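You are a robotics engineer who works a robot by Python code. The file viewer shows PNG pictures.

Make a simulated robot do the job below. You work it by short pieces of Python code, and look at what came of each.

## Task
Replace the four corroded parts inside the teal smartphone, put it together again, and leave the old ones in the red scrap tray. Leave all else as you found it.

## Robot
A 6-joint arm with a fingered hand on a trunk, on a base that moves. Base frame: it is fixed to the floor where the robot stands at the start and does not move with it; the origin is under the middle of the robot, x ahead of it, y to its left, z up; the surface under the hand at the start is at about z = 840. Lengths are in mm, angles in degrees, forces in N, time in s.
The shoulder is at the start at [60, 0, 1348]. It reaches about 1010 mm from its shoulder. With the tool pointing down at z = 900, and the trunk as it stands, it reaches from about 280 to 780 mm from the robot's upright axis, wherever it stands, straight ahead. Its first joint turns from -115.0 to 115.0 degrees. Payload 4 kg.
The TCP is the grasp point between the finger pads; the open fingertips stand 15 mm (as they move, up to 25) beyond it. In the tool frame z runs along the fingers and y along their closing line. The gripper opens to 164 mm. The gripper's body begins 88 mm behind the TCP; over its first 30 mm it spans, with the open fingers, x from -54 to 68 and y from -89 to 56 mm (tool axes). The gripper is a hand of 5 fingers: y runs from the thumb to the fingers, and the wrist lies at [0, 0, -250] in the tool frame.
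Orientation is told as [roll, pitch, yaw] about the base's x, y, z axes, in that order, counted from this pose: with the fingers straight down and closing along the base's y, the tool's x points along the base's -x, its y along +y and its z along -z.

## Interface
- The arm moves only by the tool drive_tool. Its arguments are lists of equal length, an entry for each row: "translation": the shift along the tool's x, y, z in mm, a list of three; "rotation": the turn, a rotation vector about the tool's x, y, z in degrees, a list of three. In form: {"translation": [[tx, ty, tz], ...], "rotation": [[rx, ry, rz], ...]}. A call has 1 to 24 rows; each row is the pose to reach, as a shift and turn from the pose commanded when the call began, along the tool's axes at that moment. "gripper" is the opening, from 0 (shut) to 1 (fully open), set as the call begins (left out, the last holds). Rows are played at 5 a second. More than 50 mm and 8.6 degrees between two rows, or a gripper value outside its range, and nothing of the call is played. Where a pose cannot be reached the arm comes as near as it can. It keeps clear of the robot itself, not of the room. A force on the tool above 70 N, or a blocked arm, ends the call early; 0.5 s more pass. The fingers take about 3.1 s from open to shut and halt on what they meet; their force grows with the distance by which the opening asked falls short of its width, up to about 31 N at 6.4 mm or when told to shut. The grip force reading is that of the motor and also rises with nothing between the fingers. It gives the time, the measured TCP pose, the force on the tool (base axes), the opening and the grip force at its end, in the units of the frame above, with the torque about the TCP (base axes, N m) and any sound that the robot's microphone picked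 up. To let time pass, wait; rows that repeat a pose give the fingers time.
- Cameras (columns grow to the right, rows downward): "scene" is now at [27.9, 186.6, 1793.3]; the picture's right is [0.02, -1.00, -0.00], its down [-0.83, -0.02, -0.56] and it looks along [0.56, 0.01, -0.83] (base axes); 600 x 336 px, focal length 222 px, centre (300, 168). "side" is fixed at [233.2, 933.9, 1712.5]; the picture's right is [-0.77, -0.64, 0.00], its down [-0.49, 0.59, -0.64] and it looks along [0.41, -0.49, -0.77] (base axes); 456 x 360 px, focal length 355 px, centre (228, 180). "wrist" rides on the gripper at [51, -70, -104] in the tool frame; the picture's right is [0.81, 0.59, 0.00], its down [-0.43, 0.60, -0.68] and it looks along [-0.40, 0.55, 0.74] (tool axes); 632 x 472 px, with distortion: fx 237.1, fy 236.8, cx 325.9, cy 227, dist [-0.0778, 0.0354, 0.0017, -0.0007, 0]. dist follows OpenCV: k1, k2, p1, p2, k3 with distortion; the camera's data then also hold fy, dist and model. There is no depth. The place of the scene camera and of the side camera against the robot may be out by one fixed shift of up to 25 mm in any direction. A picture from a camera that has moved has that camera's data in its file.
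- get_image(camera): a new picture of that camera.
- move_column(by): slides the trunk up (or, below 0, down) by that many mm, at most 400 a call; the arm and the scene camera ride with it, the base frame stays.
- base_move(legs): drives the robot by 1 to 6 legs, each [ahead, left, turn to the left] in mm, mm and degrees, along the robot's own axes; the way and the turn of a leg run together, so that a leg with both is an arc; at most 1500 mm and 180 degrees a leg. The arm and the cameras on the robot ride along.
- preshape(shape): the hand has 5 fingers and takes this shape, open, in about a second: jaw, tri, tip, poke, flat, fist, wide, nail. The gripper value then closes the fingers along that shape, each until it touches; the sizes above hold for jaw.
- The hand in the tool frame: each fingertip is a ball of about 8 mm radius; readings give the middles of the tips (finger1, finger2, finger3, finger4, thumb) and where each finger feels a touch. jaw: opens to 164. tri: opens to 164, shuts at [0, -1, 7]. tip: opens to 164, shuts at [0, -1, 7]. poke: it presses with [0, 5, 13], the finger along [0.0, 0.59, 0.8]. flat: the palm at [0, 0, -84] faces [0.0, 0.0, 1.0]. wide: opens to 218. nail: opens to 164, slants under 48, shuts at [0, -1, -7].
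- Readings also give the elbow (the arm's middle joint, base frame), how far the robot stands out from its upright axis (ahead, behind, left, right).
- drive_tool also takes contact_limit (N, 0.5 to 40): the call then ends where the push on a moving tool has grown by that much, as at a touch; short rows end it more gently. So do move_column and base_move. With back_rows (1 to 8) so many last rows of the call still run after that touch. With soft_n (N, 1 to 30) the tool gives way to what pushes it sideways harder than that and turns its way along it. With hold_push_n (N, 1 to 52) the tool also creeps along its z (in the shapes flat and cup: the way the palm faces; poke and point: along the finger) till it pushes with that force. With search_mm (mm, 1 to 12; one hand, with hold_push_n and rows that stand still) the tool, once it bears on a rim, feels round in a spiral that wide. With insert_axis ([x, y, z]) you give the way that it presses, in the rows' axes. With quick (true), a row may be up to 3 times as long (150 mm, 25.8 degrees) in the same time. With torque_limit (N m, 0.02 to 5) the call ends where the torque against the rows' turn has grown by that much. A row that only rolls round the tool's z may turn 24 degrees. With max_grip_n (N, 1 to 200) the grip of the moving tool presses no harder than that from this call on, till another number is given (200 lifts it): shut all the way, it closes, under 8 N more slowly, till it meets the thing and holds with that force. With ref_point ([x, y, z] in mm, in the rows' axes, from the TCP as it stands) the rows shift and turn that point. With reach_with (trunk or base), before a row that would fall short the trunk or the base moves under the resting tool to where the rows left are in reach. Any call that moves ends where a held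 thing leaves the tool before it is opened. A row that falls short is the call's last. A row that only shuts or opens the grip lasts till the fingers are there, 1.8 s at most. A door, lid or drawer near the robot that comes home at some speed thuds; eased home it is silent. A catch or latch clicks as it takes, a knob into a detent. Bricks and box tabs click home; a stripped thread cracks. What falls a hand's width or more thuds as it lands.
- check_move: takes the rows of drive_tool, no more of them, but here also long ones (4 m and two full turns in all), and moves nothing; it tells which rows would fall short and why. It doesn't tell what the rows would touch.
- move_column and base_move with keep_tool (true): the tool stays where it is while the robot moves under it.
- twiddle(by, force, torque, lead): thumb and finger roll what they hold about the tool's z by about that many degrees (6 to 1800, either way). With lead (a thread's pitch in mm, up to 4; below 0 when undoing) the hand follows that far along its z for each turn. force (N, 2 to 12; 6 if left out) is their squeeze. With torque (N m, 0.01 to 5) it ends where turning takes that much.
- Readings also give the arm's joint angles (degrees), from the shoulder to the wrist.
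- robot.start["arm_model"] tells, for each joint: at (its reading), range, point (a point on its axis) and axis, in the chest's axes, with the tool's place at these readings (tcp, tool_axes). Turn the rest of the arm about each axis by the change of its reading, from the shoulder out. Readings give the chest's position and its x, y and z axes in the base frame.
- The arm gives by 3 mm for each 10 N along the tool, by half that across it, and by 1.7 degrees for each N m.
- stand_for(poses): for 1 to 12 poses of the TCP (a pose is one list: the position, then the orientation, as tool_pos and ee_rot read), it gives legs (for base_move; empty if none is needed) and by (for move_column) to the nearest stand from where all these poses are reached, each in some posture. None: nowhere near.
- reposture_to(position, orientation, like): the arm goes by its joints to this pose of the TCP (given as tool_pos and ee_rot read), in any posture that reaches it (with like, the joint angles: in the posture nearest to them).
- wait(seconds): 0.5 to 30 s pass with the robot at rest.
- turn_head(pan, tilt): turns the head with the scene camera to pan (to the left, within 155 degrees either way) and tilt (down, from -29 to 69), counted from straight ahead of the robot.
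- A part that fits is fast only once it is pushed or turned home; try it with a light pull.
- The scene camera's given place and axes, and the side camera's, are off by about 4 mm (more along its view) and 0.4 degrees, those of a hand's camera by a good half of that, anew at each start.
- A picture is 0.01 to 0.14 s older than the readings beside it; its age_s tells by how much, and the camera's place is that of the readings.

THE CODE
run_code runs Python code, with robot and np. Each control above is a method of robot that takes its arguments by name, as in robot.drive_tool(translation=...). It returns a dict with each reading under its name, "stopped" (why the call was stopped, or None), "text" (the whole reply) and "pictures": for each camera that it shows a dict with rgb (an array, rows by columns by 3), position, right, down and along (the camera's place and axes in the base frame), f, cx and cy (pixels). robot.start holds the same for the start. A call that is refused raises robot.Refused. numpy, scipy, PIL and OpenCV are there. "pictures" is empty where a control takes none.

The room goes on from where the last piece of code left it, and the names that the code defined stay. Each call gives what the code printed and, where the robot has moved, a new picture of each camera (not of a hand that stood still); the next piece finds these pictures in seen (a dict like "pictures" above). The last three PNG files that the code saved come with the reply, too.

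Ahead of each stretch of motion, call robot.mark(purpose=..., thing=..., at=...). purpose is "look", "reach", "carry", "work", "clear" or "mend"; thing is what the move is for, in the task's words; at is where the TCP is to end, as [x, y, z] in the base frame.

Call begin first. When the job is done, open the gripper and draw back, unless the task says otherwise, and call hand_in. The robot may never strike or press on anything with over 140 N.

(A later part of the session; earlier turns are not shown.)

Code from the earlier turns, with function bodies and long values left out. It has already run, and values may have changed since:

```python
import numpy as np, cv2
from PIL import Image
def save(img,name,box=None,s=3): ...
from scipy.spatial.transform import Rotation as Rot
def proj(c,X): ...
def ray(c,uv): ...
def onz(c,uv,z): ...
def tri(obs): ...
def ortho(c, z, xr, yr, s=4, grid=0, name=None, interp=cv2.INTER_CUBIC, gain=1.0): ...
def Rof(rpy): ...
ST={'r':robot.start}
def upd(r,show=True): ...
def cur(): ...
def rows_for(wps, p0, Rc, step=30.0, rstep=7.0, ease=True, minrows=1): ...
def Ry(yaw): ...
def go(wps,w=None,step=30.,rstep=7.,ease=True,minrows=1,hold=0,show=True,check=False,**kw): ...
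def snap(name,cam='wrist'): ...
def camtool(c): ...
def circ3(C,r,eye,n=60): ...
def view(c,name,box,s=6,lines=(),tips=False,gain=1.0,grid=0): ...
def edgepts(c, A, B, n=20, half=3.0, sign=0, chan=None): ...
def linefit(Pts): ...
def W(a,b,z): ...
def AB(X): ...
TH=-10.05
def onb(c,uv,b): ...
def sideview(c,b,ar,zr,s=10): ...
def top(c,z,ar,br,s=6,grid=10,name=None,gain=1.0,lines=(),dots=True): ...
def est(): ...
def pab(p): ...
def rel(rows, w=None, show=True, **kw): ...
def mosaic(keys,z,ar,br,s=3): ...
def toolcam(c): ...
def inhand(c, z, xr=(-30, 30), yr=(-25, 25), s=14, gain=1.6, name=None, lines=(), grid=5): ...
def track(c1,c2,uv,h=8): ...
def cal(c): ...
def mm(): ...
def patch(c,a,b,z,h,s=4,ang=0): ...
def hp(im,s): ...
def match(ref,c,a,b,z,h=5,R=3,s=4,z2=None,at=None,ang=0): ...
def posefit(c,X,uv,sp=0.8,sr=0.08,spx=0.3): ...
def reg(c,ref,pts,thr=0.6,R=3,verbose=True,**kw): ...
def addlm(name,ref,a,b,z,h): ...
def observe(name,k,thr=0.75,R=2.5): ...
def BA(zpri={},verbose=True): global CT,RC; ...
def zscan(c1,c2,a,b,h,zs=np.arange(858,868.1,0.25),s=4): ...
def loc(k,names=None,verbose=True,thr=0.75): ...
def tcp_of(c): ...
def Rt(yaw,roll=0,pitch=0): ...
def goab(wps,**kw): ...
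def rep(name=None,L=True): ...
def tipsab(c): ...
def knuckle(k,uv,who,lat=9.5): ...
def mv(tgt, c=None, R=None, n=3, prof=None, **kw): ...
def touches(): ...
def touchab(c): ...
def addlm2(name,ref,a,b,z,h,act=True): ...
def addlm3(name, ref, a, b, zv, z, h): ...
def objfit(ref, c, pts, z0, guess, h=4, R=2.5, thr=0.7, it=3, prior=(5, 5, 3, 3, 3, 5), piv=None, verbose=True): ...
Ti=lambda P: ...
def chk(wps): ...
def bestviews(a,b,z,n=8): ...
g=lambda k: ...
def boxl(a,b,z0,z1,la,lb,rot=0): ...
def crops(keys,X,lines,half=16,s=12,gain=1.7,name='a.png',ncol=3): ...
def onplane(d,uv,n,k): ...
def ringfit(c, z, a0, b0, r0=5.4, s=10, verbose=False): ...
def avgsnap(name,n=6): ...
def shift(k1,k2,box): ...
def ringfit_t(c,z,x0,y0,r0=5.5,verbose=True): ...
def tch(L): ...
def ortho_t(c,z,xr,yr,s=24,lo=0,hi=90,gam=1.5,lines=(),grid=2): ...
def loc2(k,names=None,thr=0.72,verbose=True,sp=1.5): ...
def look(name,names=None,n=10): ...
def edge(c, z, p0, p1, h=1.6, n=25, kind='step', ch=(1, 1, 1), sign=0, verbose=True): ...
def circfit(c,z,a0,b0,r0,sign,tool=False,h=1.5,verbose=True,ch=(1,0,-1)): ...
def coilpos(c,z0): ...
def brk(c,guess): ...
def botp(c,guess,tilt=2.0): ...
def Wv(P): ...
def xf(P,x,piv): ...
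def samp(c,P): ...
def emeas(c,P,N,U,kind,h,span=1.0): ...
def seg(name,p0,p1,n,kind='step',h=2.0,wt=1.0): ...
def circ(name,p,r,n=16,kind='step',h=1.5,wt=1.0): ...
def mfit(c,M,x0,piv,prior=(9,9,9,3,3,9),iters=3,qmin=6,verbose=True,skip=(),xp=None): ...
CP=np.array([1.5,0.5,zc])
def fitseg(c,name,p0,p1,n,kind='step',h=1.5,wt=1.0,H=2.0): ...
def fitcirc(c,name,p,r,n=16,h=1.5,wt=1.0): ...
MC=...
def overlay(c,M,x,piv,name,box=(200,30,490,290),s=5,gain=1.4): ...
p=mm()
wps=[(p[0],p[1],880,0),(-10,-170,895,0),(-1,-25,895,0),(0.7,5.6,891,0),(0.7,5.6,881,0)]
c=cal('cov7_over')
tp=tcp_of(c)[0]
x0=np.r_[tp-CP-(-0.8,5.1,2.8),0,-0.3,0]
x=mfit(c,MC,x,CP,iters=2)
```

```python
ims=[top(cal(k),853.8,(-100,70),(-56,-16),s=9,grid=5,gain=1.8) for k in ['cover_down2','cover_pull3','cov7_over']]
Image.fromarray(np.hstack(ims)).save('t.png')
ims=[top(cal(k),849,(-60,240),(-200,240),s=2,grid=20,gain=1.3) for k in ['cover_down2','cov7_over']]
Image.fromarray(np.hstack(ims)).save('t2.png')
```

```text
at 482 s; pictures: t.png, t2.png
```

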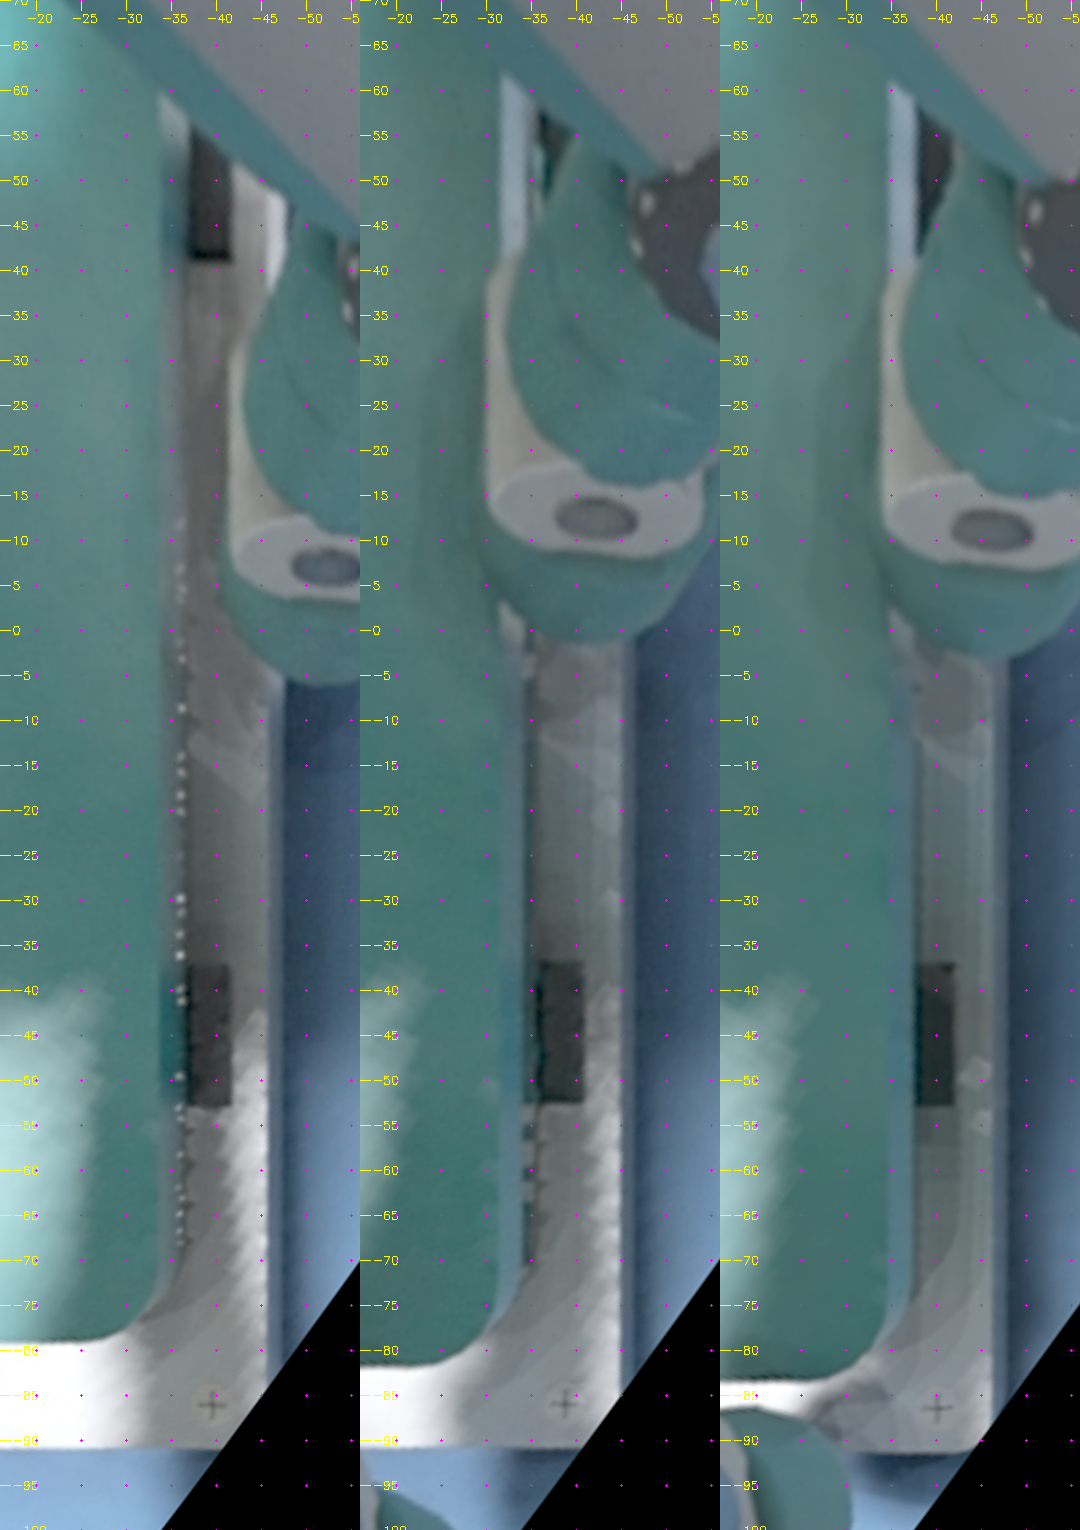

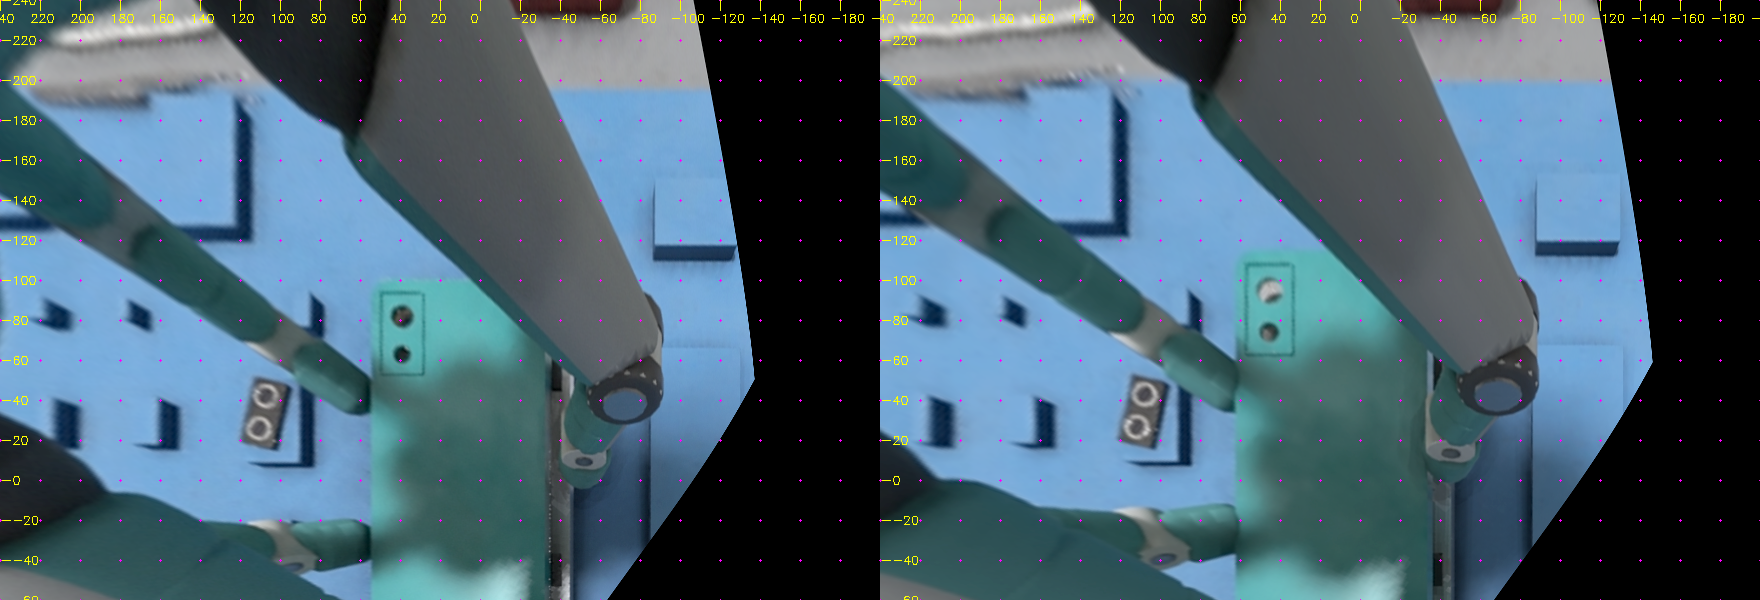

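```python
c=cal('cover_down2'); zj=853.8
def atz(c,a,b,zv,z):
    cam=np.r_[AB(np.array(c['position'])),c['position'][2]]; P=np.array([a,b,zv],float); return cam+(P-cam)*(z-cam[2])/(zv-cam[2])
MW=fitseg(c,'jigR',(-82,-45.8,zj),(-56,-45.8,zj),8,h=0.8,H=1.0)
MW+=fitseg(c,'jigRb',atz(c,-42,-47.3,zj,843),atz(c,-8,-47.3,zj,843),10,h=0.8,H=1.0)
MW+=fitseg(c,'jigN',(-90.9,-39,zj),(-90.9,-30,zj),5)
MW+=fitseg(c,'scrA',(-87.3,-39.6,zj),(-84.8,-39.6,zj),3,'dark',h=0.8,H=1.5)+fitseg(c,'scrB',(-86.1,-40.8,zj),(-86.1,-38.4,zj),3,'dark',h=0.8,H=1.5)
MW+=fitseg(c,'stR',atz(c,-51.5,-41.7,zj,855),atz(c,-38.5,-41.7,zj,855),6,H=1.5)
MW+=fitseg(c,'stN',atz(c,-53,-40.8,zj,857),atz(c,-53,-38.3,zj,857),3,H=1.5)+fitseg(c,'stF',atz(c,-37.3,-40.8,zj,857),atz(c,-37.3,-38.3,zj,857),3,H=1.5)
MW+=fitseg(c,'padA_N',(117.5,-120,849),(117.5,-92,849),8,h=2.5,H=3,wt=.4)+fitseg(c,'padA_L',(112,-86.5,849),(130,-86.5,849),5,h=2.5,H=2.5,wt=.4)
MW+=fitseg(c,'padC_R',(12,90,849),(38,90,849),8,h=2.5,H=2.5,wt=.4)+fitseg(c,'padC_N',(9,92,849),(9,108,849),5,h=1.2,H=1.5,wt=.4)
MW+=fitseg(c,'padF_N',(127,126,849),(127,150,849),6,h=3,H=3,wt=.25)+fitseg(c,'padF_R',(132,123,849),(170,123,849),6,h=3,H=3,wt=.25)
MW+=fitcirc(c,'r1',(42.3,107.5,850),4.3,n=12,wt=.3)[:0]
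def cov(k,x0=None,w0=(0,0,0,0,0,0),skipw=(),skipc=(),inh=(-0.9,6.0,2.8)):
    c=cal(k); tp=tcp_of(c)[0]
    xw=mfit(c,MW,w0,CP,prior=(2,2,2,.15,.15,.3),iters=4,skip=skipw,xp=np.zeros(6))
    if x0 is None: x0=np.r_[tp-CP-inh,0,0,0]
    x=mfit(c,MC,x0,CP,iters=3,skip=('right',)+tuple(skipc)); x=mfit(c,MC,x,CP,iters=2,skip=skipc)
    Rw=Rot.from_euler('xyz',xw[3:],degrees=True); d=Rw.inv().apply(x[:3]-xw[:3]); e=(Rw.inv()*Rot.from_euler('xyz',x[3:],degrees=True)).as_euler('xyz',degrees=True)
    print('>>',k,'cover off seat',d.round(2),e.round(2),'in hand',(tp-CP-x[:3]).round(2)); return np.r_[d,e],xw,x
_=cov('cover_grip2',inh=(-1,4.2,2.9)); _=cov('cover_above2',x0=(0,0,2,0,0,0),w0=(0,0,2,0,0,0)); _=cov('cover_pull2',inh=(-1.2,5,3.6)); _=cov('cover_pull3',inh=(-1,5.4,3.1),w0=(0,.6,0,0,0,0))
d,xw,x=cov('cov7_over',w0=(-.4,-.5,0,0,0,0))
overlay(cal('cov7_over'),MW,xw,CP,'t.png',box=(0,0,500,350),s=3)
```

```text
jigR [-82.   -45.61 853.8 ] [-56.   -45.67 853.8 ] sd 0.01 q 211
jigRb [-41.44 -45.75 843.  ] [ -4.38 -45.89 843.  ] sd 0.04 q 44
jigN [-91.03 -39.   853.8 ] [-90.79 -30.   853.8 ] sd 0.02 q 56
scrA [-87.3  -39.59 853.8 ] [-84.8  -39.65 853.8 ] sd 0.00 q 35
scrB [-86.15 -40.8  853.8 ] [-86.11 -38.4  853.8 ] sd 0.02 q 42
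stR [-51.47 -42.16 855.  ] [-38.6  -41.93 855.  ] sd 0.07 q 105
stN [-52.96 -41.44 857.  ] [-53.02 -39.01 857.  ] sd 0.11 q 67
stF [-37.41 -41.44 857.  ] [-37.58 -39.01 857.  ] sd 0.02 q 23
padA_N [ 117.33 -120.    849.  ] [117.41 -92.   849.  ] sd 0.02 q 195
padA_L [112.   -86.37 849.  ] [130.   -87.47 849.  ] sd 0.27 q 49
padC_R [ 12.    90.02 849.  ] [ 38.    89.96 849.  ] sd 0.05 q 221
padC_N [  8.55  92.   849.  ] [  8.64 108.   849.  ] sd 0.03 q 201
padF_N [126.9 126.  849. ] [127.2 150.  849. ] sd 0.11 q 205
padF_R [132.  122.4 849. ] [170.   122.36 849.  ] sd 0.12 q 222
r1 [ 42.43 106.85   4.88] 0.49
fit [ 0.02 -0.07  0.06  0.   -0.   -0.02] {'jigR': (8, -0.01, 0.0), 'jigRb': (10, -0.01, 0.01), 'jigN': (5, 0.05, 0.05), 'scrA': (3, 0.01, 0.06), 'scrB': (3, -0.0, 0.02), 'stR': (6, 0.02, 0.04), 'stN': (3, -0.1, 0.02), 'stF': (3, 0.02, 0.02), 'padA_N': (8, 0.01, 0.01), 'padA_L': (5, -0.02, 0.17), 'padC_R': (8, -0.03, 0.04), 'padC_N': (5, 0.02, 0.01), 'padF_N': (6, -0.04, 0.04), 'padF_R': (6, -0.0, 0.07)}
fit [ 0.05 -0.09  0.07 -0.07 -0.02  0.  ] {'near': (10, -0.01, 0.03), 'left': (8, 0.04, 0.07), 'left2': (5, 0.04, 0.06), 'far': (8, -0.22, 0.06), 'rimN': (5, -0.03, 0.04), 'rimF': (5, 0.04, 0.02), 'rimR': (8, -0.02, 0.03), 'rimL': (8, -0.02, 0.09), 'h1': (16, -0.0, 0.06), 'h2': (16, 0.01, 0.12)}
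fit [ 0.04 -0.12  0.07 -0.04 -0.01  0.02] {'near': (10, -0.01, 0.02), 'left': (8, 0.04, 0.06), 'left2': (5, 0.03, 0.06), 'far': (8, -0.22, 0.07), 'right': (14, 0.03, 0.06), 'rimN': (5, -0.03, 0.04), 'rimF': (5, 0.04, 0.02), 'rimR': (8, -0.01, 0.03), 'rimL': (8, -0.03, 0.09), 'h1': (16, -0.0, 0.06), 'h2': (16, 0.01, 0.11)}
>> cover_grip2 cover off seat [ 0.02 -0.05  0.02] [-0.04 -0.    0.04] in hand [-1.01  4.21  2.83]
fit [ 0.24 -0.19  2.37 -0.03  0.06  0.07] {'jigR': (8, 0.0, 0.02), 'jigRb': (10, 0.02, 0.02), 'jigN': (5, 0.03, 0.08), 'scrA': (3, -0.0, 0.01), 'scrB': (3, -0.04, 0.04), 'stR': (6, -0.04, 0.04), 'stN': (3, -0.06, 0.04), 'stF': (3, -0.03, 0.14), 'padA_N': (8, 0.0, 0.01), 'padA_L': (4, -0.35, 0.15), 'padC_R': (8, -0.0, 0.05), 'padC_N': (5, 0.07, 0.04), 'padF_N': (6, 0.07, 0.03), 'padF_R': (6, 0.02, 0.05)}
fit [ 0.17 -0.2   2.28  0.22  0.12  0.12] {'near': (10, 0.01, 0.04), 'left': (8, -0.02, 0.02), 'left2': (5, 0.06, 0.12), 'far': (8, 0.16, 0.04), 'rimN': (5, 0.03, 0.02), 'rimF': (5, 0.04, 0.04), 'rimR': (8, -0.03, 0.03), 'rimL': (8, -0.04, 0.03), 'h1': (16, 0.04, 0.1), 'h2': (16, -0.11, 0.13)}
fit [ 0.17 -0.16  2.27  0.16  0.11  0.1 ] {'near': (10, 0.01, 0.04), 'left': (8, -0.02, 0.02), 'left2': (5, 0.07, 0.12), 'far': (8, 0.16, 0.04), 'right': (14, 0.0, 0.02), 'rimN': (5, 0.02, 0.02), 'rimF': (5, 0.05, 0.03), 'rimR': (8, -0.04, 0.03), 'rimL': (8, -0.04, 0.03), 'h1': (16, 0.04, 0.1), 'h2': (16, -0.11, 0.13)}
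>> cover_above2 cover off seat [-0.07  0.03 -0.1 ] [0.19 0.04 0.03] in hand [-1.53  1.85 25.23]
fit [-0.04 -1.13  0.96  0.01  0.08  0.01] {'jigR': (8, -0.01, 0.0), 'jigRb': (10, 0.03, 0.02), 'jigN': (5, 0.03, 0.05), 'scrA': (3, 0.01, 0.0), 'scrB': (3, -0.01, 0.06), 'stR': (6, -0.03, 0.03), 'stN': (3, -0.05, 0.01), 'stF': (3, -0.03, 0.04), 'padA_N': (8, 0.01, 0.02), 'padA_L': (5, 0.04, 0.23), 'padC_R': (8, -0.04, 0.03), 'padC_N': (5, -0.0, 0.02), 'padF_N': (6, -0.04, 0.13), 'padF_R': (6, -0.03, 0.11)}
fit [-0.   -1.17  0.92  0.04  0.09  0.04] {'near': (10, -0.01, 0.04), 'left': (8, 0.01, 0.04), 'left2': (5, 0.07, 0.01), 'far': (8, 0.04, 0.11), 'rimN': (5, 0.02, 0.01), 'rimF': (5, -0.03, 0.02), 'rimR': (8, 0.02, 0.03), 'rimL': (8, 0.03, 0.04), 'h1': (16, -0.02, 0.06), 'h2': (16, -0.02, 0.06)}
fit [-0.02 -1.13  0.87  0.07  0.05 -0.01] {'near': (10, -0.01, 0.04), 'left': (8, 0.0, 0.04), 'left2': (5, 0.07, 0.01), 'far': (8, 0.04, 0.11), 'right': (14, 0.02, 0.05), 'rimN': (5, 0.01, 0.01), 'rimF': (5, -0.03, 0.01), 'rimR': (8, 0.02, 0.02), 'rimL': (8, 0.03, 0.05), 'h1': (16, -0.02, 0.06), 'h2': (16, -0.02, 0.06)}
>> cover_pull2 cover off seat [ 0.02  0.   -0.09] [ 0.06 -0.03 -0.02] in hand [-1.21  4.97  3.63]
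fit [ 0.38  0.64  0.85  0.03  0.04 -0.  ] {'jigR': (8, -0.01, 0.01), 'jigRb': (10, 0.03, 0.01), 'jigN': (5, 0.03, 0.04), 'scrA': (3, -0.05, 0.02), 'scrB': (3, 0.03, 0.01), 'stR': (6, -0.01, 0.05), 'stN': (3, -0.07, 0.03), 'stF': (3, -0.0, 0.04), 'padA_N': (8, 0.02, 0.02), 'padA_L': (5, -0.17, 0.21), 'padC_R': (8, -0.06, 0.08), 'padC_N': (5, 0.04, 0.02), 'padF_N': (6, -0.11, 0.08), 'padF_R': (6, 0.01, 0.09)}
fit [ 0.41 -0.92 12.43  0.32 -0.26 -0.09] {'near': (10, 0.01, 0.03), 'left': (8, 0.01, 0.03), 'left2': (5, -0.01, 0.07), 'far': (8, -0.04, 0.08), 'rimN': (5, 0.03, 0.02), 'rimF': (5, 0.1, 0.05), 'rimR': (8, 0.02, 0.01), 'rimL': (8, -0.01, 0.05), 'h1': (16, -0.1, 0.56), 'h2': (16, 0.07, 0.08)}
fit [ 0.43 -0.82 12.39  0.21 -0.29 -0.15] {'near': (10, 0.01, 0.03), 'left': (8, 0.0, 0.04), 'left2': (5, 0.01, 0.07), 'far': (8, -0.05, 0.07), 'right': (14, 0.01, 0.05), 'rimN': (5, 0.01, 0.02), 'rimF': (5, 0.09, 0.05), 'rimR': (8, -0.01, 0.01), 'rimL': (8, 0.01, 0.05), 'h1': (16, -0.3, 0.63), 'h2': (16, 0.08, 0.09)}
>> cover_pull3 cover off seat [ 0.04 -1.45 11.55] [ 0.18 -0.33 -0.15] in hand [-0.98  5.39  3.11]
fit [ 0.04 -0.79  1.55  0.01  0.01  0.03] {'jigR': (8, -0.04, 0.02), 'jigRb': (10, 0.02, 0.01), 'jigN': (5, 0.05, 0.04), 'scrA': (3, -0.06, 0.0), 'scrB': (3, 0.0, 0.01), 'stR': (6, 0.18, 0.06), 'stN': (3, -0.06, 0.0), 'stF': (3, -0.02, 0.01), 'padA_N': (8, 0.02, 0.01), 'padA_L': (5, -0.15, 0.17), 'padC_R': (8, -0.02, 0.05), 'padC_N': (5, 0.02, 0.01), 'padF_N': (6, -0.13, 0.08), 'padF_R': (6, -0.01, 0.09)}
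fit [-1.06 -4.17 12.95 -0.07 -0.12 -0.02] {'near': (10, 0.0, 0.03), 'left': (8, -0.01, 0.04), 'left2': (5, 0.04, 0.06), 'far': (8, -0.07, 0.09), 'rimN': (5, 0.01, 0.04), 'rimF': (5, 0.06, 0.05), 'rimR': (8, 0.0, 0.02), 'rimL': (8, -0.03, 0.06), 'h1': (16, 0.13, 0.31), 'h2': (16, 0.06, 0.09)}
fit [-1.05 -4.1  12.95 -0.17 -0.13 -0.05] {'near': (10, 0.0, 0.02), 'left': (8, -0.01, 0.03), 'left2': (5, 0.07, 0.05), 'far': (8, -0.06, 0.07), 'right': (14, 0.01, 0.05), 'rimN': (5, 0.01, 0.05), 'rimF': (5, 0.06, 0.04), 'rimR': (8, -0.01, 0.02), 'rimL': (8, -0.02, 0.06), 'h1': (16, 0.14, 0.31), 'h2': (16, 0.06, 0.09)}
>> cov7_over cover off seat [-1.09 -3.31 11.4 ] [-0.18 -0.14 -0.08] in hand [-0.97  6.08  2.75]
at 482 s; pictures: t.png
```

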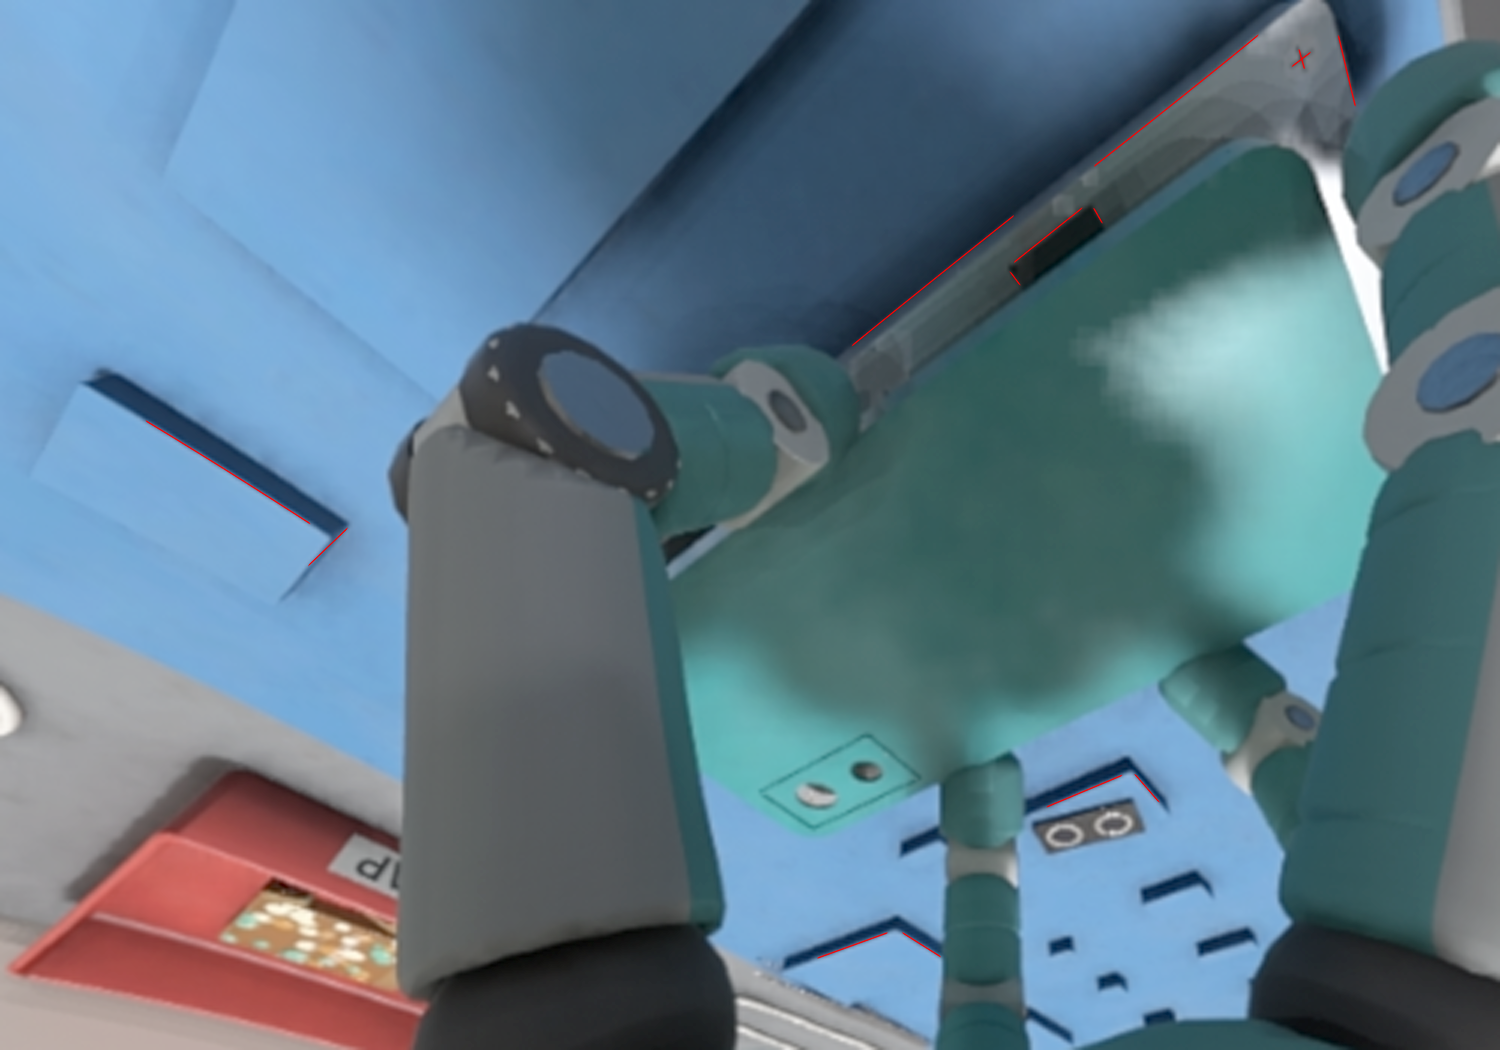

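```python
robot.mark(purpose='carry',thing='back cover',at=W(0.6,6.5,869).tolist())
r=rel([(0.5,1.5,-0.5,0.04),(1.0,3.0,-1.3,0.08),(1.09,3.3,-2,0.08),(1.09,3.3,-2,0.08),(1.09,3.3,-2,0.08),(1.09,3.3,-2,0.08)])
avgsnap('cov7_over2',10)
import io,contextlib
def covq(k,**kw):
    b=io.StringIO()
    with contextlib.redirect_stdout(b): o=cov(k,**kw)
    L=b.getvalue().strip().split('\n'); print(L[0]); print(L[-2]); print(L[-1]); return o
d,xw,x=covq('cov7_over2',w0=xw)
```

```text
t 483.5 pos [637.1, 91.9, 879.6] rot [0.0, -0.2, -10.0] F [0.4, -0.7, 0.7] M [-0.01, 0.01, 0.03] w 80.3 g 11.9 stop None
   > mean force: [0.29, 0.16, -0.05]
   > touch: [-, [28.2, 31.8, 5.9], [-27.6, 32.2, 6.5], -, [-0.2, -44.1, 8.0]]
   > joints allow a turn about the tool's z of: [250.0, -90.0]
fit [-0.05  0.93  1.25  0.   -0.05  0.01] {'jigR': (8, -0.02, 0.0), 'jigRb': (10, 0.02, 0.01), 'jigN': (5, 0.11, 0.06), 'scrA': (3, -0.03, 0.04), 'scrB': (3, -0.08, 0.01), 'stR': (6, 0.0, 0.06), 'stN': (3, -0.07, 0.01), 'stF': (3, 0.02, 0.02), 'padA_N': (8, 0.01, 0.0), 'padA_L': (5, -0.06, 0.14), 'padC_R': (8, -0.11, 0.06), 'padC_N': (5, 0.05, 0.02), 'padF_N': (6, -0.15, 0.05), 'padF_R': (6, 0.04, 0.08)}
fit [-0.9  -0.8  13.51 -0.78  0.63  0.87] {'near': (10, 0.0, 0.23), 'left': (8, -0.05, 0.08), 'left2': (5, -0.02, 0.03), 'far': (8, 0.0, 0.17), 'right': (14, -0.03, 0.12), 'rimN': (5, -0.02, 0.14), 'rimF': (5, 0.04, 0.07), 'rimR': (8, 0.06, 0.05), 'rimL': (8, -0.05, 0.07), 'h1': (16, 0.3, 0.23), 'h2': (16, -0.08, 0.16)}
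>> cov7_over2 cover off seat [-0.84 -1.73 12.26] [-0.78  0.67  0.86] in hand [ 0.42  8.43 -0.11]
at 484 s; pictures: scene, wrist, side
```

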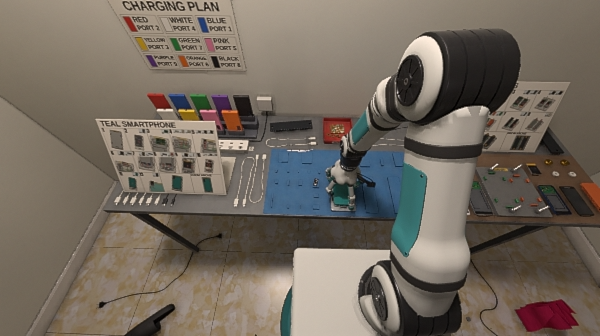

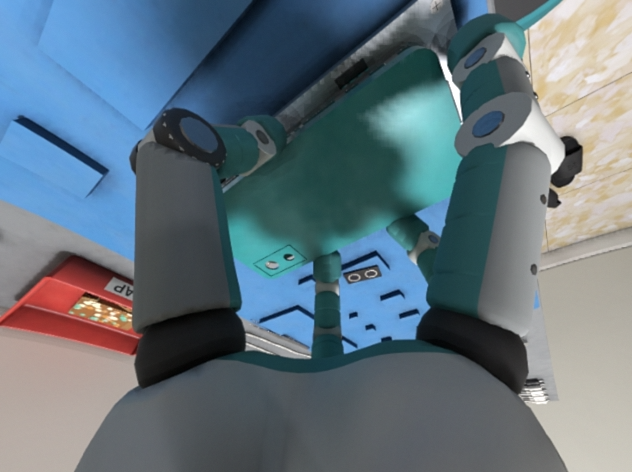

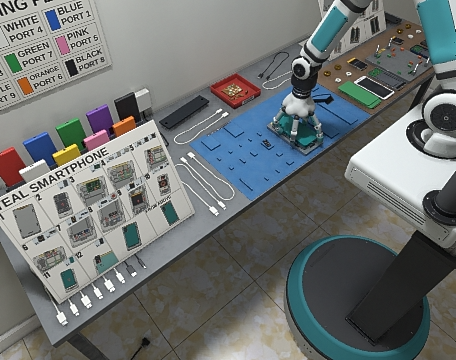

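```python
for m in MC:
    if m['name']=='right': m['h']=0.5
d,xw,x=covq('cov7_over2',w0=xw,skipc=('right',))
d,xw,x=covq('cov7_over2',w0=xw)
overlay(cal('cov7_over2'),MC,x,CP,'t.png',box=(200,0,490,290));
```

```text
fit [-0.05  0.93  1.25  0.   -0.05  0.01] {'jigR': (8, -0.02, 0.0), 'jigRb': (10, 0.02, 0.01), 'jigN': (5, 0.11, 0.06), 'scrA': (3, -0.03, 0.04), 'scrB': (3, -0.08, 0.01), 'stR': (6, 0.0, 0.06), 'stN': (3, -0.07, 0.01), 'stF': (3, 0.02, 0.02), 'padA_N': (8, 0.01, 0.0), 'padA_L': (5, -0.06, 0.14), 'padC_R': (8, -0.11, 0.06), 'padC_N': (5, 0.05, 0.02), 'padF_N': (6, -0.15, 0.05), 'padF_R': (6, 0.04, 0.08)}
fit [-0.88 -0.61 13.42 -0.93  0.55  0.75] {'near': (10, 0.03, 0.26), 'left': (8, -0.06, 0.08), 'left2': (5, 0.01, 0.03), 'far': (8, 0.01, 0.18), 'rimN': (5, -0.04, 0.14), 'rimF': (5, 0.05, 0.08), 'rimR': (8, 0.03, 0.04), 'rimL': (8, -0.03, 0.07), 'h1': (16, 0.3, 0.24), 'h2': (16, -0.07, 0.19)}
>> cov7_over2 cover off seat [-0.82 -1.54 12.17] [-0.93  0.59  0.74] in hand [ 0.4   8.24 -0.02]
fit [-0.05  0.93  1.25  0.   -0.05  0.01] {'jigR': (8, -0.02, 0.0), 'jigRb': (10, 0.02, 0.01), 'jigN': (5, 0.11, 0.06), 'scrA': (3, -0.03, 0.04), 'scrB': (3, -0.08, 0.01), 'stR': (6, 0.0, 0.06), 'stN': (3, -0.07, 0.01), 'stF': (3, 0.02, 0.02), 'padA_N': (8, 0.01, 0.0), 'padA_L': (5, -0.06, 0.14), 'padC_R': (8, -0.11, 0.06), 'padC_N': (5, 0.05, 0.02), 'padF_N': (6, -0.15, 0.05), 'padF_R': (6, 0.04, 0.08)}
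fit [-0.9  -0.77 13.48 -0.76  0.61  0.85] {'near': (10, 0.0, 0.31), 'left': (8, -0.04, 0.08), 'left2': (5, -0.02, 0.03), 'far': (8, 0.0, 0.17), 'right': (14, -0.02, 0.05), 'rimN': (5, -0.02, 0.14), 'rimF': (5, 0.05, 0.07), 'rimR': (8, 0.07, 0.05), 'rimL': (8, -0.05, 0.06), 'h1': (16, 0.29, 0.24), 'h2': (16, -0.09, 0.16)}
>> cov7_over2 cover off seat [-0.84 -1.71 12.23] [-0.77  0.66  0.84] in hand [ 0.42  8.4  -0.08]
at 484 s; pictures: t.png
```

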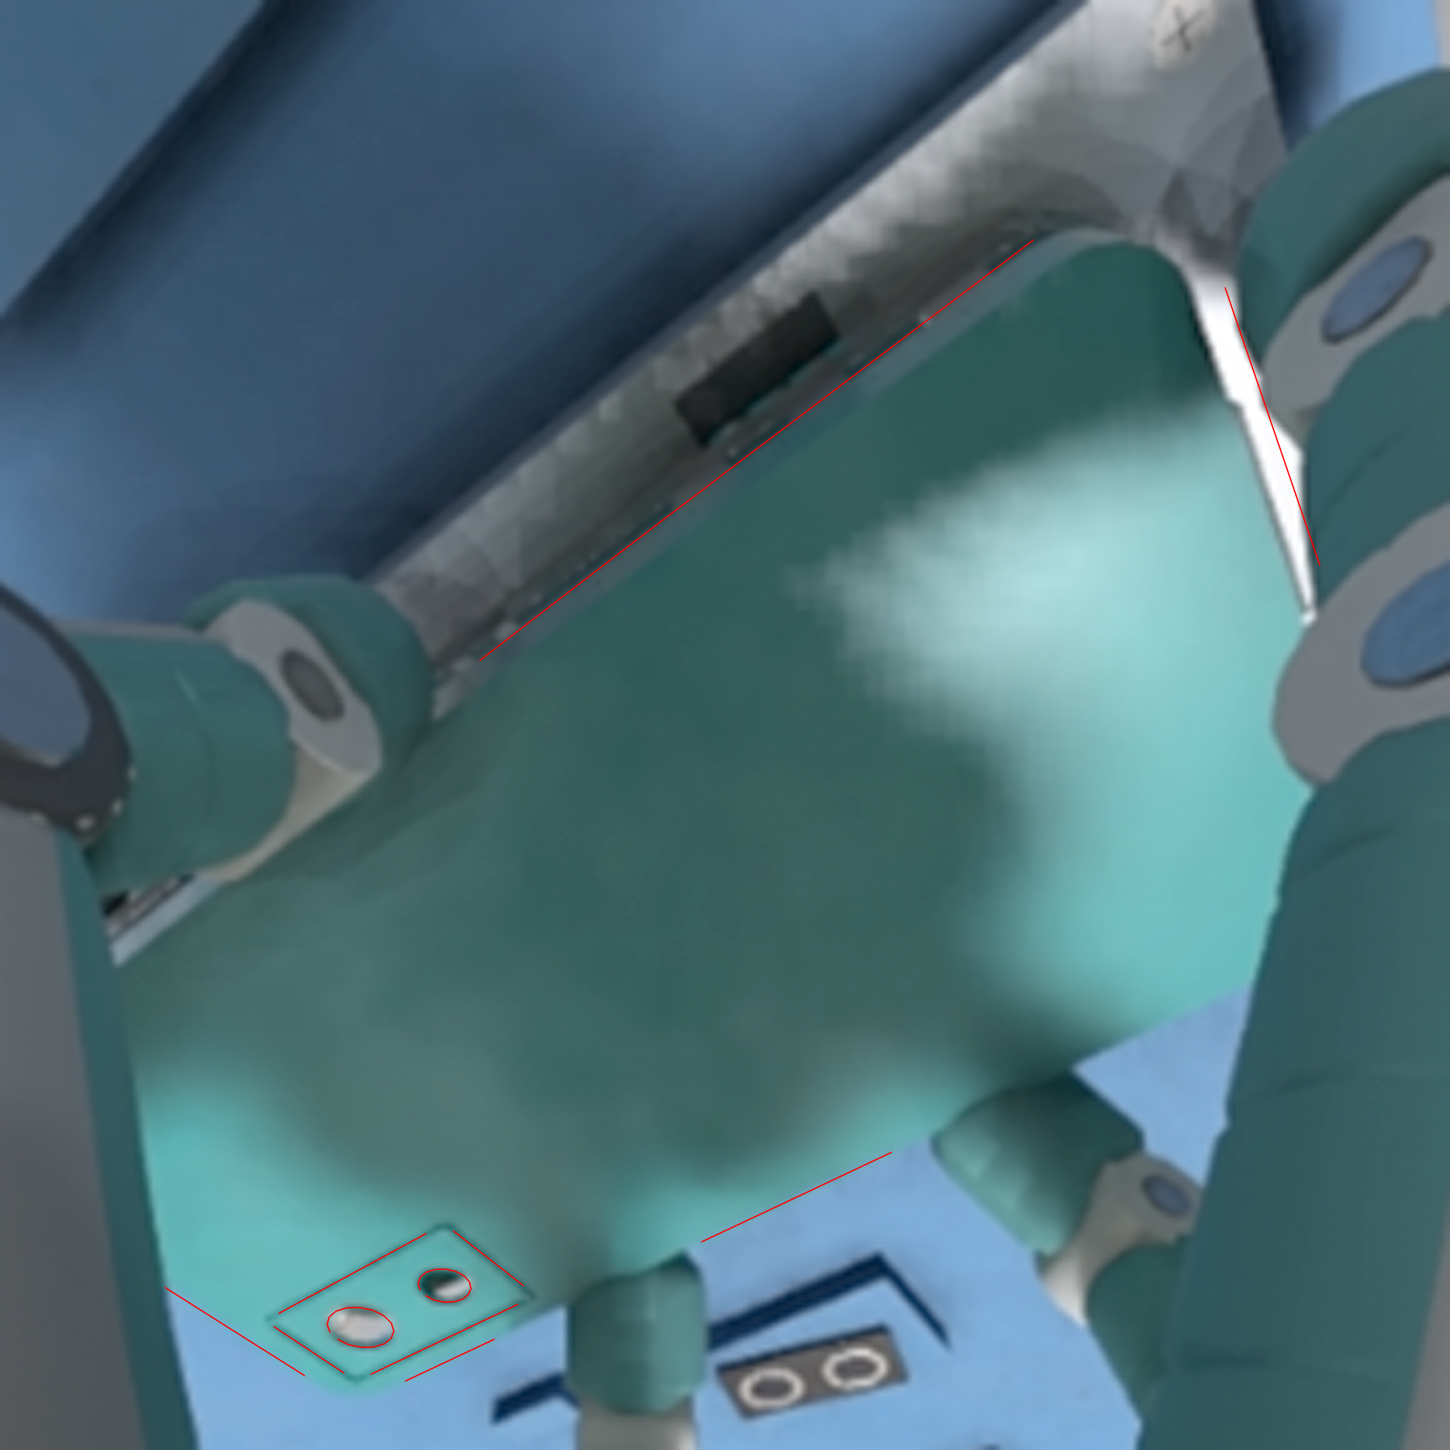

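```python
for m in MC:
    if m['name']=='near':
        m['h']=0.6
        if m['P'][1]>-15: m['name']='near2'
def x_from_hand(k_prev,x_prev,k):
    # same in-hand pose as in picture k_prev
    def T(k):
        c=cal(k); R=Rof(c['ee_rot']); Rz=Rot.from_euler('z',-TH,degrees=True).as_matrix(); p=np.array(c['tool_pos']); return Rz@R,np.r_[AB(p),p[2]]
    R1,p1=T(k_prev); R2,p2=T(k); D=R2@R1.T
    return D,p1,p2
def carry(k_prev,x_prev,k,piv):
    D,p1,p2=x_from_hand(k_prev,x_prev,k)
    return np.r_[D@(piv+x_prev[:3]-p1)+p2-piv,Rot.from_matrix(D@Rot.from_euler('xyz',x_prev[3:],degrees=True).as_matrix()).as_euler('xyz',degrees=True)]
XC1=np.array([-1.05,-4.1,12.95,-0.17,-0.13,-0.05])
d,xw,x=covq('cov7_over2',w0=xw,x0=carry('cov7_over',XC1,'cov7_over2',CP),skipc=('near2',))
```

```text
fit [-0.05  0.93  1.25  0.   -0.05  0.01] {'jigR': (8, -0.02, 0.0), 'jigRb': (10, 0.02, 0.01), 'jigN': (5, 0.11, 0.06), 'scrA': (3, -0.03, 0.04), 'scrB': (3, -0.08, 0.01), 'stR': (6, 0.0, 0.06), 'stN': (3, -0.07, 0.01), 'stF': (3, 0.02, 0.02), 'padA_N': (8, 0.01, 0.0), 'padA_L': (5, -0.06, 0.14), 'padC_R': (8, -0.11, 0.06), 'padC_N': (5, 0.05, 0.02), 'padF_N': (6, -0.15, 0.05), 'padF_R': (6, 0.04, 0.08)}
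fit [ 0.43  1.5  10.73 -0.27 -0.24 -0.03] {'near': (5, 0.06, 0.13), 'left': (8, -0.02, 0.04), 'left2': (5, 0.08, 0.02), 'far': (8, -0.05, 0.08), 'right': (14, -0.0, 0.04), 'rimN': (5, 0.02, 0.01), 'rimF': (5, 0.05, 0.0), 'rimR': (8, -0.02, 0.03), 'rimL': (8, 0.0, 0.07), 'h1': (16, 0.31, 0.23), 'h2': (16, -0.04, 0.17)}
>> cov7_over2 cover off seat [0.49 0.57 9.48] [-0.27 -0.2  -0.04] in hand [-0.91  6.13  2.67]
at 484 s; pictures: none, as the robot has not moved
```

```python
def relr(rows,rv=(0,0,0),**kw):
    # rows: (da,db,dz,f) ; rv rotation (about a,b,z; degrees) scaled by f
    _,Rc=cur(); t=np.radians(TH); M=np.array([[np.cos(t),-np.sin(t),0],[np.sin(t),np.cos(t),0],[0,0,1]])
    tr=[(Rc.T@M@np.array(q[:3],float)).round(3).tolist() for q in rows]; ro=[(Rc.T@M@np.array(rv,float)*q[3]).round(3).tolist() for q in rows]
    w=kw.pop('w',None)
    if w is not None: kw['gripper']=float(np.clip(w/164.,0,1))
    return upd(robot.drive_tool(translation=tr,rotation=ro,**kw))
XC2=x.copy()
r=relr([(-0.2,-0.25,-0.5,0.5),(-0.35,-0.4,-1.2,1),(-0.35,-0.4,-2,1),(-0.35,-0.4,-3,1),(-0.35,-0.4,-3,1),(-0.35,-0.4,-3,1),(-0.35,-0.4,-3,1)],rv=(0.15,0.15,0),contact_limit=4)
avgsnap('cov7_in1',10)
d,xw,x=covq('cov7_in1',w0=xw,x0=carry('cov7_over2',XC2,'cov7_in1',CP),skipc=('near2',))
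```

```text
t 485.1 pos [636.7, 90.1, 876.9] rot [-0.2, 0.4, -10.0] F [0.7, 0.0, 0.6] M [0.02, 0.01, 0.04] w 80.2 g 12.2 stop None
   > mean force: [-0.07, -0.18, -0.06]
   > touch: [-, [29.0, 32.1, 5.8], [-28.2, 32.5, 6.9], -, [-0.2, -44.4, 6.7]]
   > joints allow a turn about the tool's z of: [250.0, -90.0]
fit [ 0.41  1.07  1.41 -0.45 -0.28 -0.39] {'jigR': (8, 0.45, 0.15), 'jigRb': (10, -0.02, 0.08), 'jigN': (5, 0.12, 0.06), 'scrA': (3, -0.09, 0.02), 'scrB': (1, -0.11, 0.0), 'stR': (6, -0.02, 0.23), 'stN': (3, -0.28, 0.01), 'stF': (3, -0.24, 0.01), 'padA_N': (8, 0.03, 0.02), 'padA_L': (5, -0.54, 0.2), 'padC_R': (8, -0.14, 0.04), 'padC_N': (5, 0.35, 0.05), 'padF_N': (6, -0.07, 0.08), 'padF_R': (6, 0.39, 0.13)}
fit [ 0.12 -0.42  7.96 -0.46  0.23  0.15] {'near': (5, -0.05, 0.01), 'left': (8, 0.0, 0.05), 'left2': (5, 0.09, 0.05), 'far': (8, -0.05, 0.05), 'right': (14, 0.02, 0.07), 'rimN': (5, -0.01, 0.02), 'rimF': (5, 0.04, 0.03), 'rimR': (8, -0.03, 0.05), 'rimL': (8, 0.03, 0.04), 'h1': (16, 0.11, 0.04), 'h2': (16, 0.05, 0.06)}
>> cov7_in1 cover off seat [-0.25 -1.54  6.54] [-0.    0.51  0.54] in hand [-0.68  6.21  2.74]
at 485 s; pictures: scene, wrist, side
```

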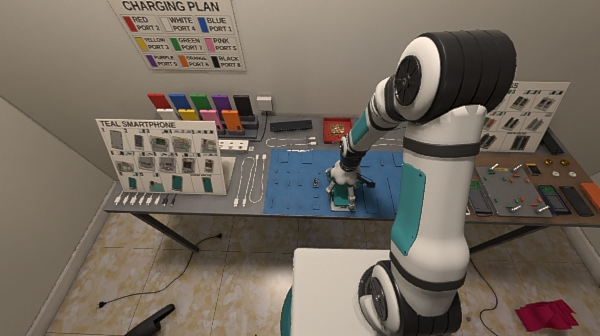

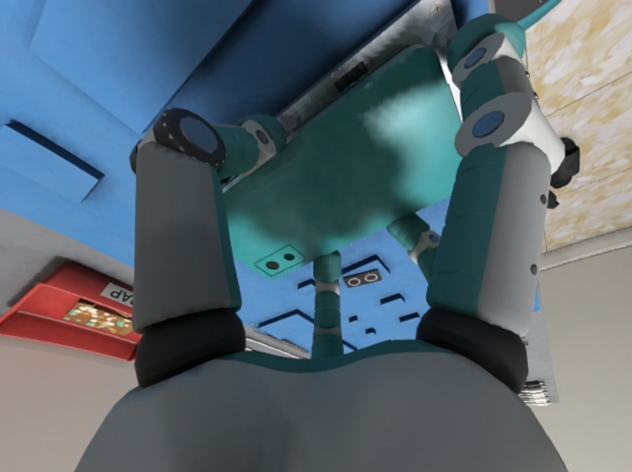

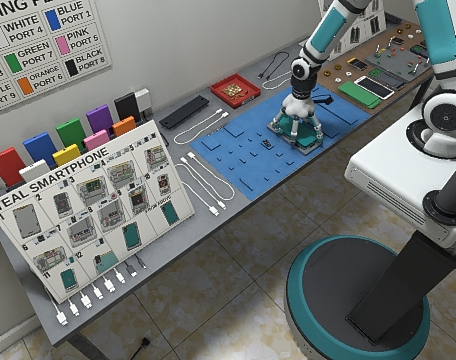

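```python
def mcost(c,M,x,piv,skip=()):
    Rm=Rot.from_euler('xyz',x[3:6],degrees=True).as_matrix(); E=[]
    for m in M:
        if m['name'] in skip: continue
        s,q=emeas(c,xf(m['P'],x,np.array(piv)),Rm@m['N'],Rm@m['U'],m['kind'],0.8,m['span']); E.append(min(abs(s)*m['wt'],0.4) if q>6 else 0.4)
    return np.mean(E)
def wfit(k,M,piv,z0=1.3,skip=()):
    c=cal(k); best=None
    for db in (-1,0,1):
        for da in (-0.5,0.5):
            xw=mfit(c,M,(da,db,z0,0,0,0),piv,prior=(2,2,2,.1,.1,.2),iters=3,skip=skip,xp=np.zeros(6),verbose=False); q=mcost(c,M,xw,piv,skip)
            if best is None or q<best[0]: best=(q,xw)
    print('world cost %.3f'%best[0]); return best[1]
xw=wfit('cov7_in1',MW,CP)
d,xw,x=covq('cov7_in1',w0=xw,x0=carry('cov7_over2',XC2,'cov7_in1',CP),skipc=('near2',))
```

```text
world cost 0.034
fit [ 0.42 -0.47  1.99 -0.11 -0.02  0.04] {'jigR': (8, -0.02, 0.0), 'jigRb': (10, 0.03, 0.01), 'jigN': (5, 0.07, 0.06), 'scrA': (3, 0.05, 0.0), 'scrB': (3, -0.04, 0.03), 'stR': (6, -0.01, 0.04), 'stN': (3, -0.05, 0.03), 'stF': (3, -0.02, 0.02), 'padA_N': (8, -0.01, 0.01), 'padA_L': (5, -0.0, 0.16), 'padC_R': (8, -0.06, 0.04), 'padC_N': (5, 0.04, 0.02), 'padF_N': (6, -0.06, 0.08), 'padF_R': (6, 0.06, 0.1)}
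fit [ 0.12 -0.42  7.96 -0.46  0.23  0.15] {'near': (5, -0.05, 0.01), 'left': (8, 0.0, 0.05), 'left2': (5, 0.09, 0.05), 'far': (8, -0.05, 0.05), 'right': (14, 0.02, 0.07), 'rimN': (5, -0.01, 0.02), 'rimF': (5, 0.04, 0.03), 'rimR': (8, -0.03, 0.05), 'rimL': (8, 0.03, 0.04), 'h1': (16, 0.11, 0.04), 'h2': (16, 0.05, 0.06)}
>> cov7_in1 cover off seat [-0.3   0.04  5.97] [-0.35  0.25  0.11] in hand [-0.68  6.21  2.74]
at 485 s; pictures: none, as the robot has not moved
```

```python
XC3=x.copy()
robot.mark(purpose='work',thing='back cover (press home)',at=W(0.6,6.5,868.5).tolist())
r=relr([(0.05,0,-1,0),(0.1,0,-2,0),(0.1,0,-3,0),(0.1,0,-4,0),(0.1,0,-5,0),(0.1,0,-6,0),(0.1,0,-6.5,0),(0.1,0,-6.5,0),(0.1,0,-6.5,0)],contact_limit=5)
avgsnap('cov7_in2',10)
xw=wfit('cov7_in2',MW,CP)
d,xw,x=covq('cov7_in2',w0=xw,x0=carry('cov7_in1',XC3,'cov7_in2',CP),skipc=('near2',))
```

```text
t 487.1 pos [637.1, 92.1, 869.7] rot [-0.2, 0.4, -10.0] F [0.8, -0.7, -0.4] M [0.0, -0.01, -0.01] w 80.9 g 11.6 stop None
   > mean force: [0.29, 0.09, -0.15]
   > touch: [-, [27.4, 32.2, 5.9], [-27.8, 32.0, 6.2], -, [0.1, -43.7, 7.7]]
   > joints allow a turn about the tool's z of: [250.0, -90.0]
world cost 0.040
fit [ 0.06  1.25 -0.07 -0.1  -0.02  0.03] {'jigR': (8, 0.0, 0.01), 'jigRb': (10, 0.0, 0.01), 'jigN': (5, 0.07, 0.03), 'scrA': (3, -0.05, 0.02), 'scrB': (3, -0.06, 0.05), 'stR': (6, 0.01, 0.04), 'stN': (3, -0.05, 0.02), 'stF': (3, -0.03, 0.08), 'padA_N': (8, 0.0, 0.01), 'padA_L': (5, 0.06, 0.26), 'padC_R': (8, -0.08, 0.04), 'padC_N': (5, 0.08, 0.01), 'padF_N': (6, -0.15, 0.03), 'padF_R': (6, 0.04, 0.06)}
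fit [ 0.28  1.21  1.   -0.03 -0.07  0.17] {'near': (5, -0.0, 0.01), 'left': (8, -0.03, 0.02), 'left2': (5, 0.1, 0.04), 'far': (8, -0.08, 0.05), 'right': (14, 0.01, 0.05), 'rimN': (5, -0.02, 0.03), 'rimF': (5, 0.04, 0.04), 'rimR': (8, -0.02, 0.02), 'rimL': (8, -0.01, 0.03), 'h1': (16, 0.1, 0.07), 'h2': (16, 0.01, 0.09)}
>> cov7_in2 cover off seat [ 0.22 -0.05  1.07] [ 0.07 -0.06  0.14] in hand [-0.8   6.62  2.5 ]
at 487 s; pictures: scene, wrist, side
```

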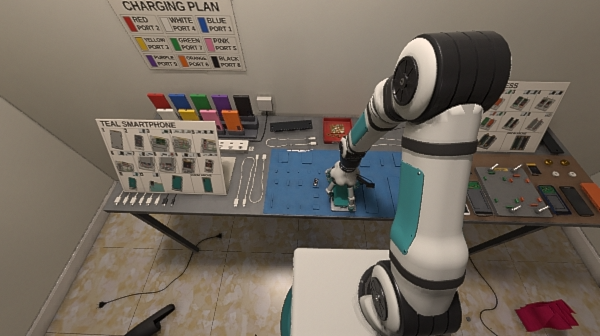

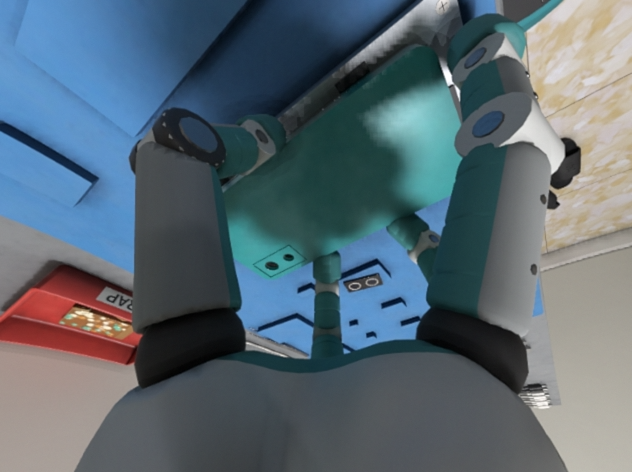

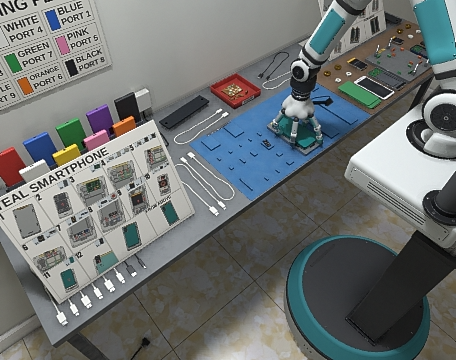

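```python
XC4=x.copy()
r=relr([(0,0,-0.6,0),(0,0,-1.2,0),(0,0,-1.8,0),(0,0,-2.4,0),(0,0,-2.4,0),(0,0,-2.4,0)],contact_limit=7)
avgsnap('cov7_in3',10)
xw=wfit('cov7_in3',MW,CP,z0=0.3)
d,xw,x=covq('cov7_in3',w0=xw,x0=carry('cov7_in2',XC4,'cov7_in3',CP),skipc=('near2',))
```

```text
t 488.5 pos [636.8, 92.1, 868.7] rot [-0.1, 0.3, -10.2] F [-1.9, -1.0, 4.2] M [0.04, -0.08, -0.03] w 81.0 g 12.6 stop None
   > mean force: [-2.26, -0.36, 3.58]
   > touch: [-, [28.2, 32.1, 7.7], [-26.3, 32.7, 9.1], -, [-0.1, -44.6, 7.3]]
   > joints allow a turn about the tool's z of: [250.0, -90.0]
   > heard: snap
world cost 0.048
fit [-0.43  0.78  0.21 -0.06 -0.05 -0.1 ] {'jigR': (7, 0.0, 0.0), 'jigRb': (10, 0.02, 0.01), 'jigN': (5, 0.06, 0.06), 'scrA': (3, -0.01, 0.02), 'scrB': (3, -0.04, 0.04), 'stR': (6, 0.0, 0.02), 'stN': (3, -0.02, 0.52), 'stF': (3, 0.01, 0.02), 'padA_N': (8, -0.0, 0.01), 'padA_L': (5, 0.05, 0.27), 'padC_R': (8, -0.1, 0.04), 'padC_N': (5, 0.02, 0.0), 'padF_N': (6, -0.1, 0.05), 'padF_R': (6, 0.04, 0.1)}
fit [-0.35  0.39  0.39  0.03  0.15  0.37] {'near': (5, -0.01, 0.02), 'left': (8, -0.0, 0.1), 'left2': (5, 0.06, 0.08), 'far': (8, 0.11, 0.09), 'right': (14, -0.02, 0.22), 'rimN': (5, 0.1, 0.09), 'rimF': (5, -0.05, 0.02), 'rimR': (8, 0.02, 0.03), 'rimL': (8, -0.05, 0.06), 'h1': (16, -0.01, 0.08), 'h2': (16, -0.03, 0.06)}
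>> cov7_in3 cover off seat [ 0.08 -0.39  0.18] [0.09 0.21 0.46] in hand [-0.46  7.38  2.11]
at 489 s; pictures: scene, wrist, side
```

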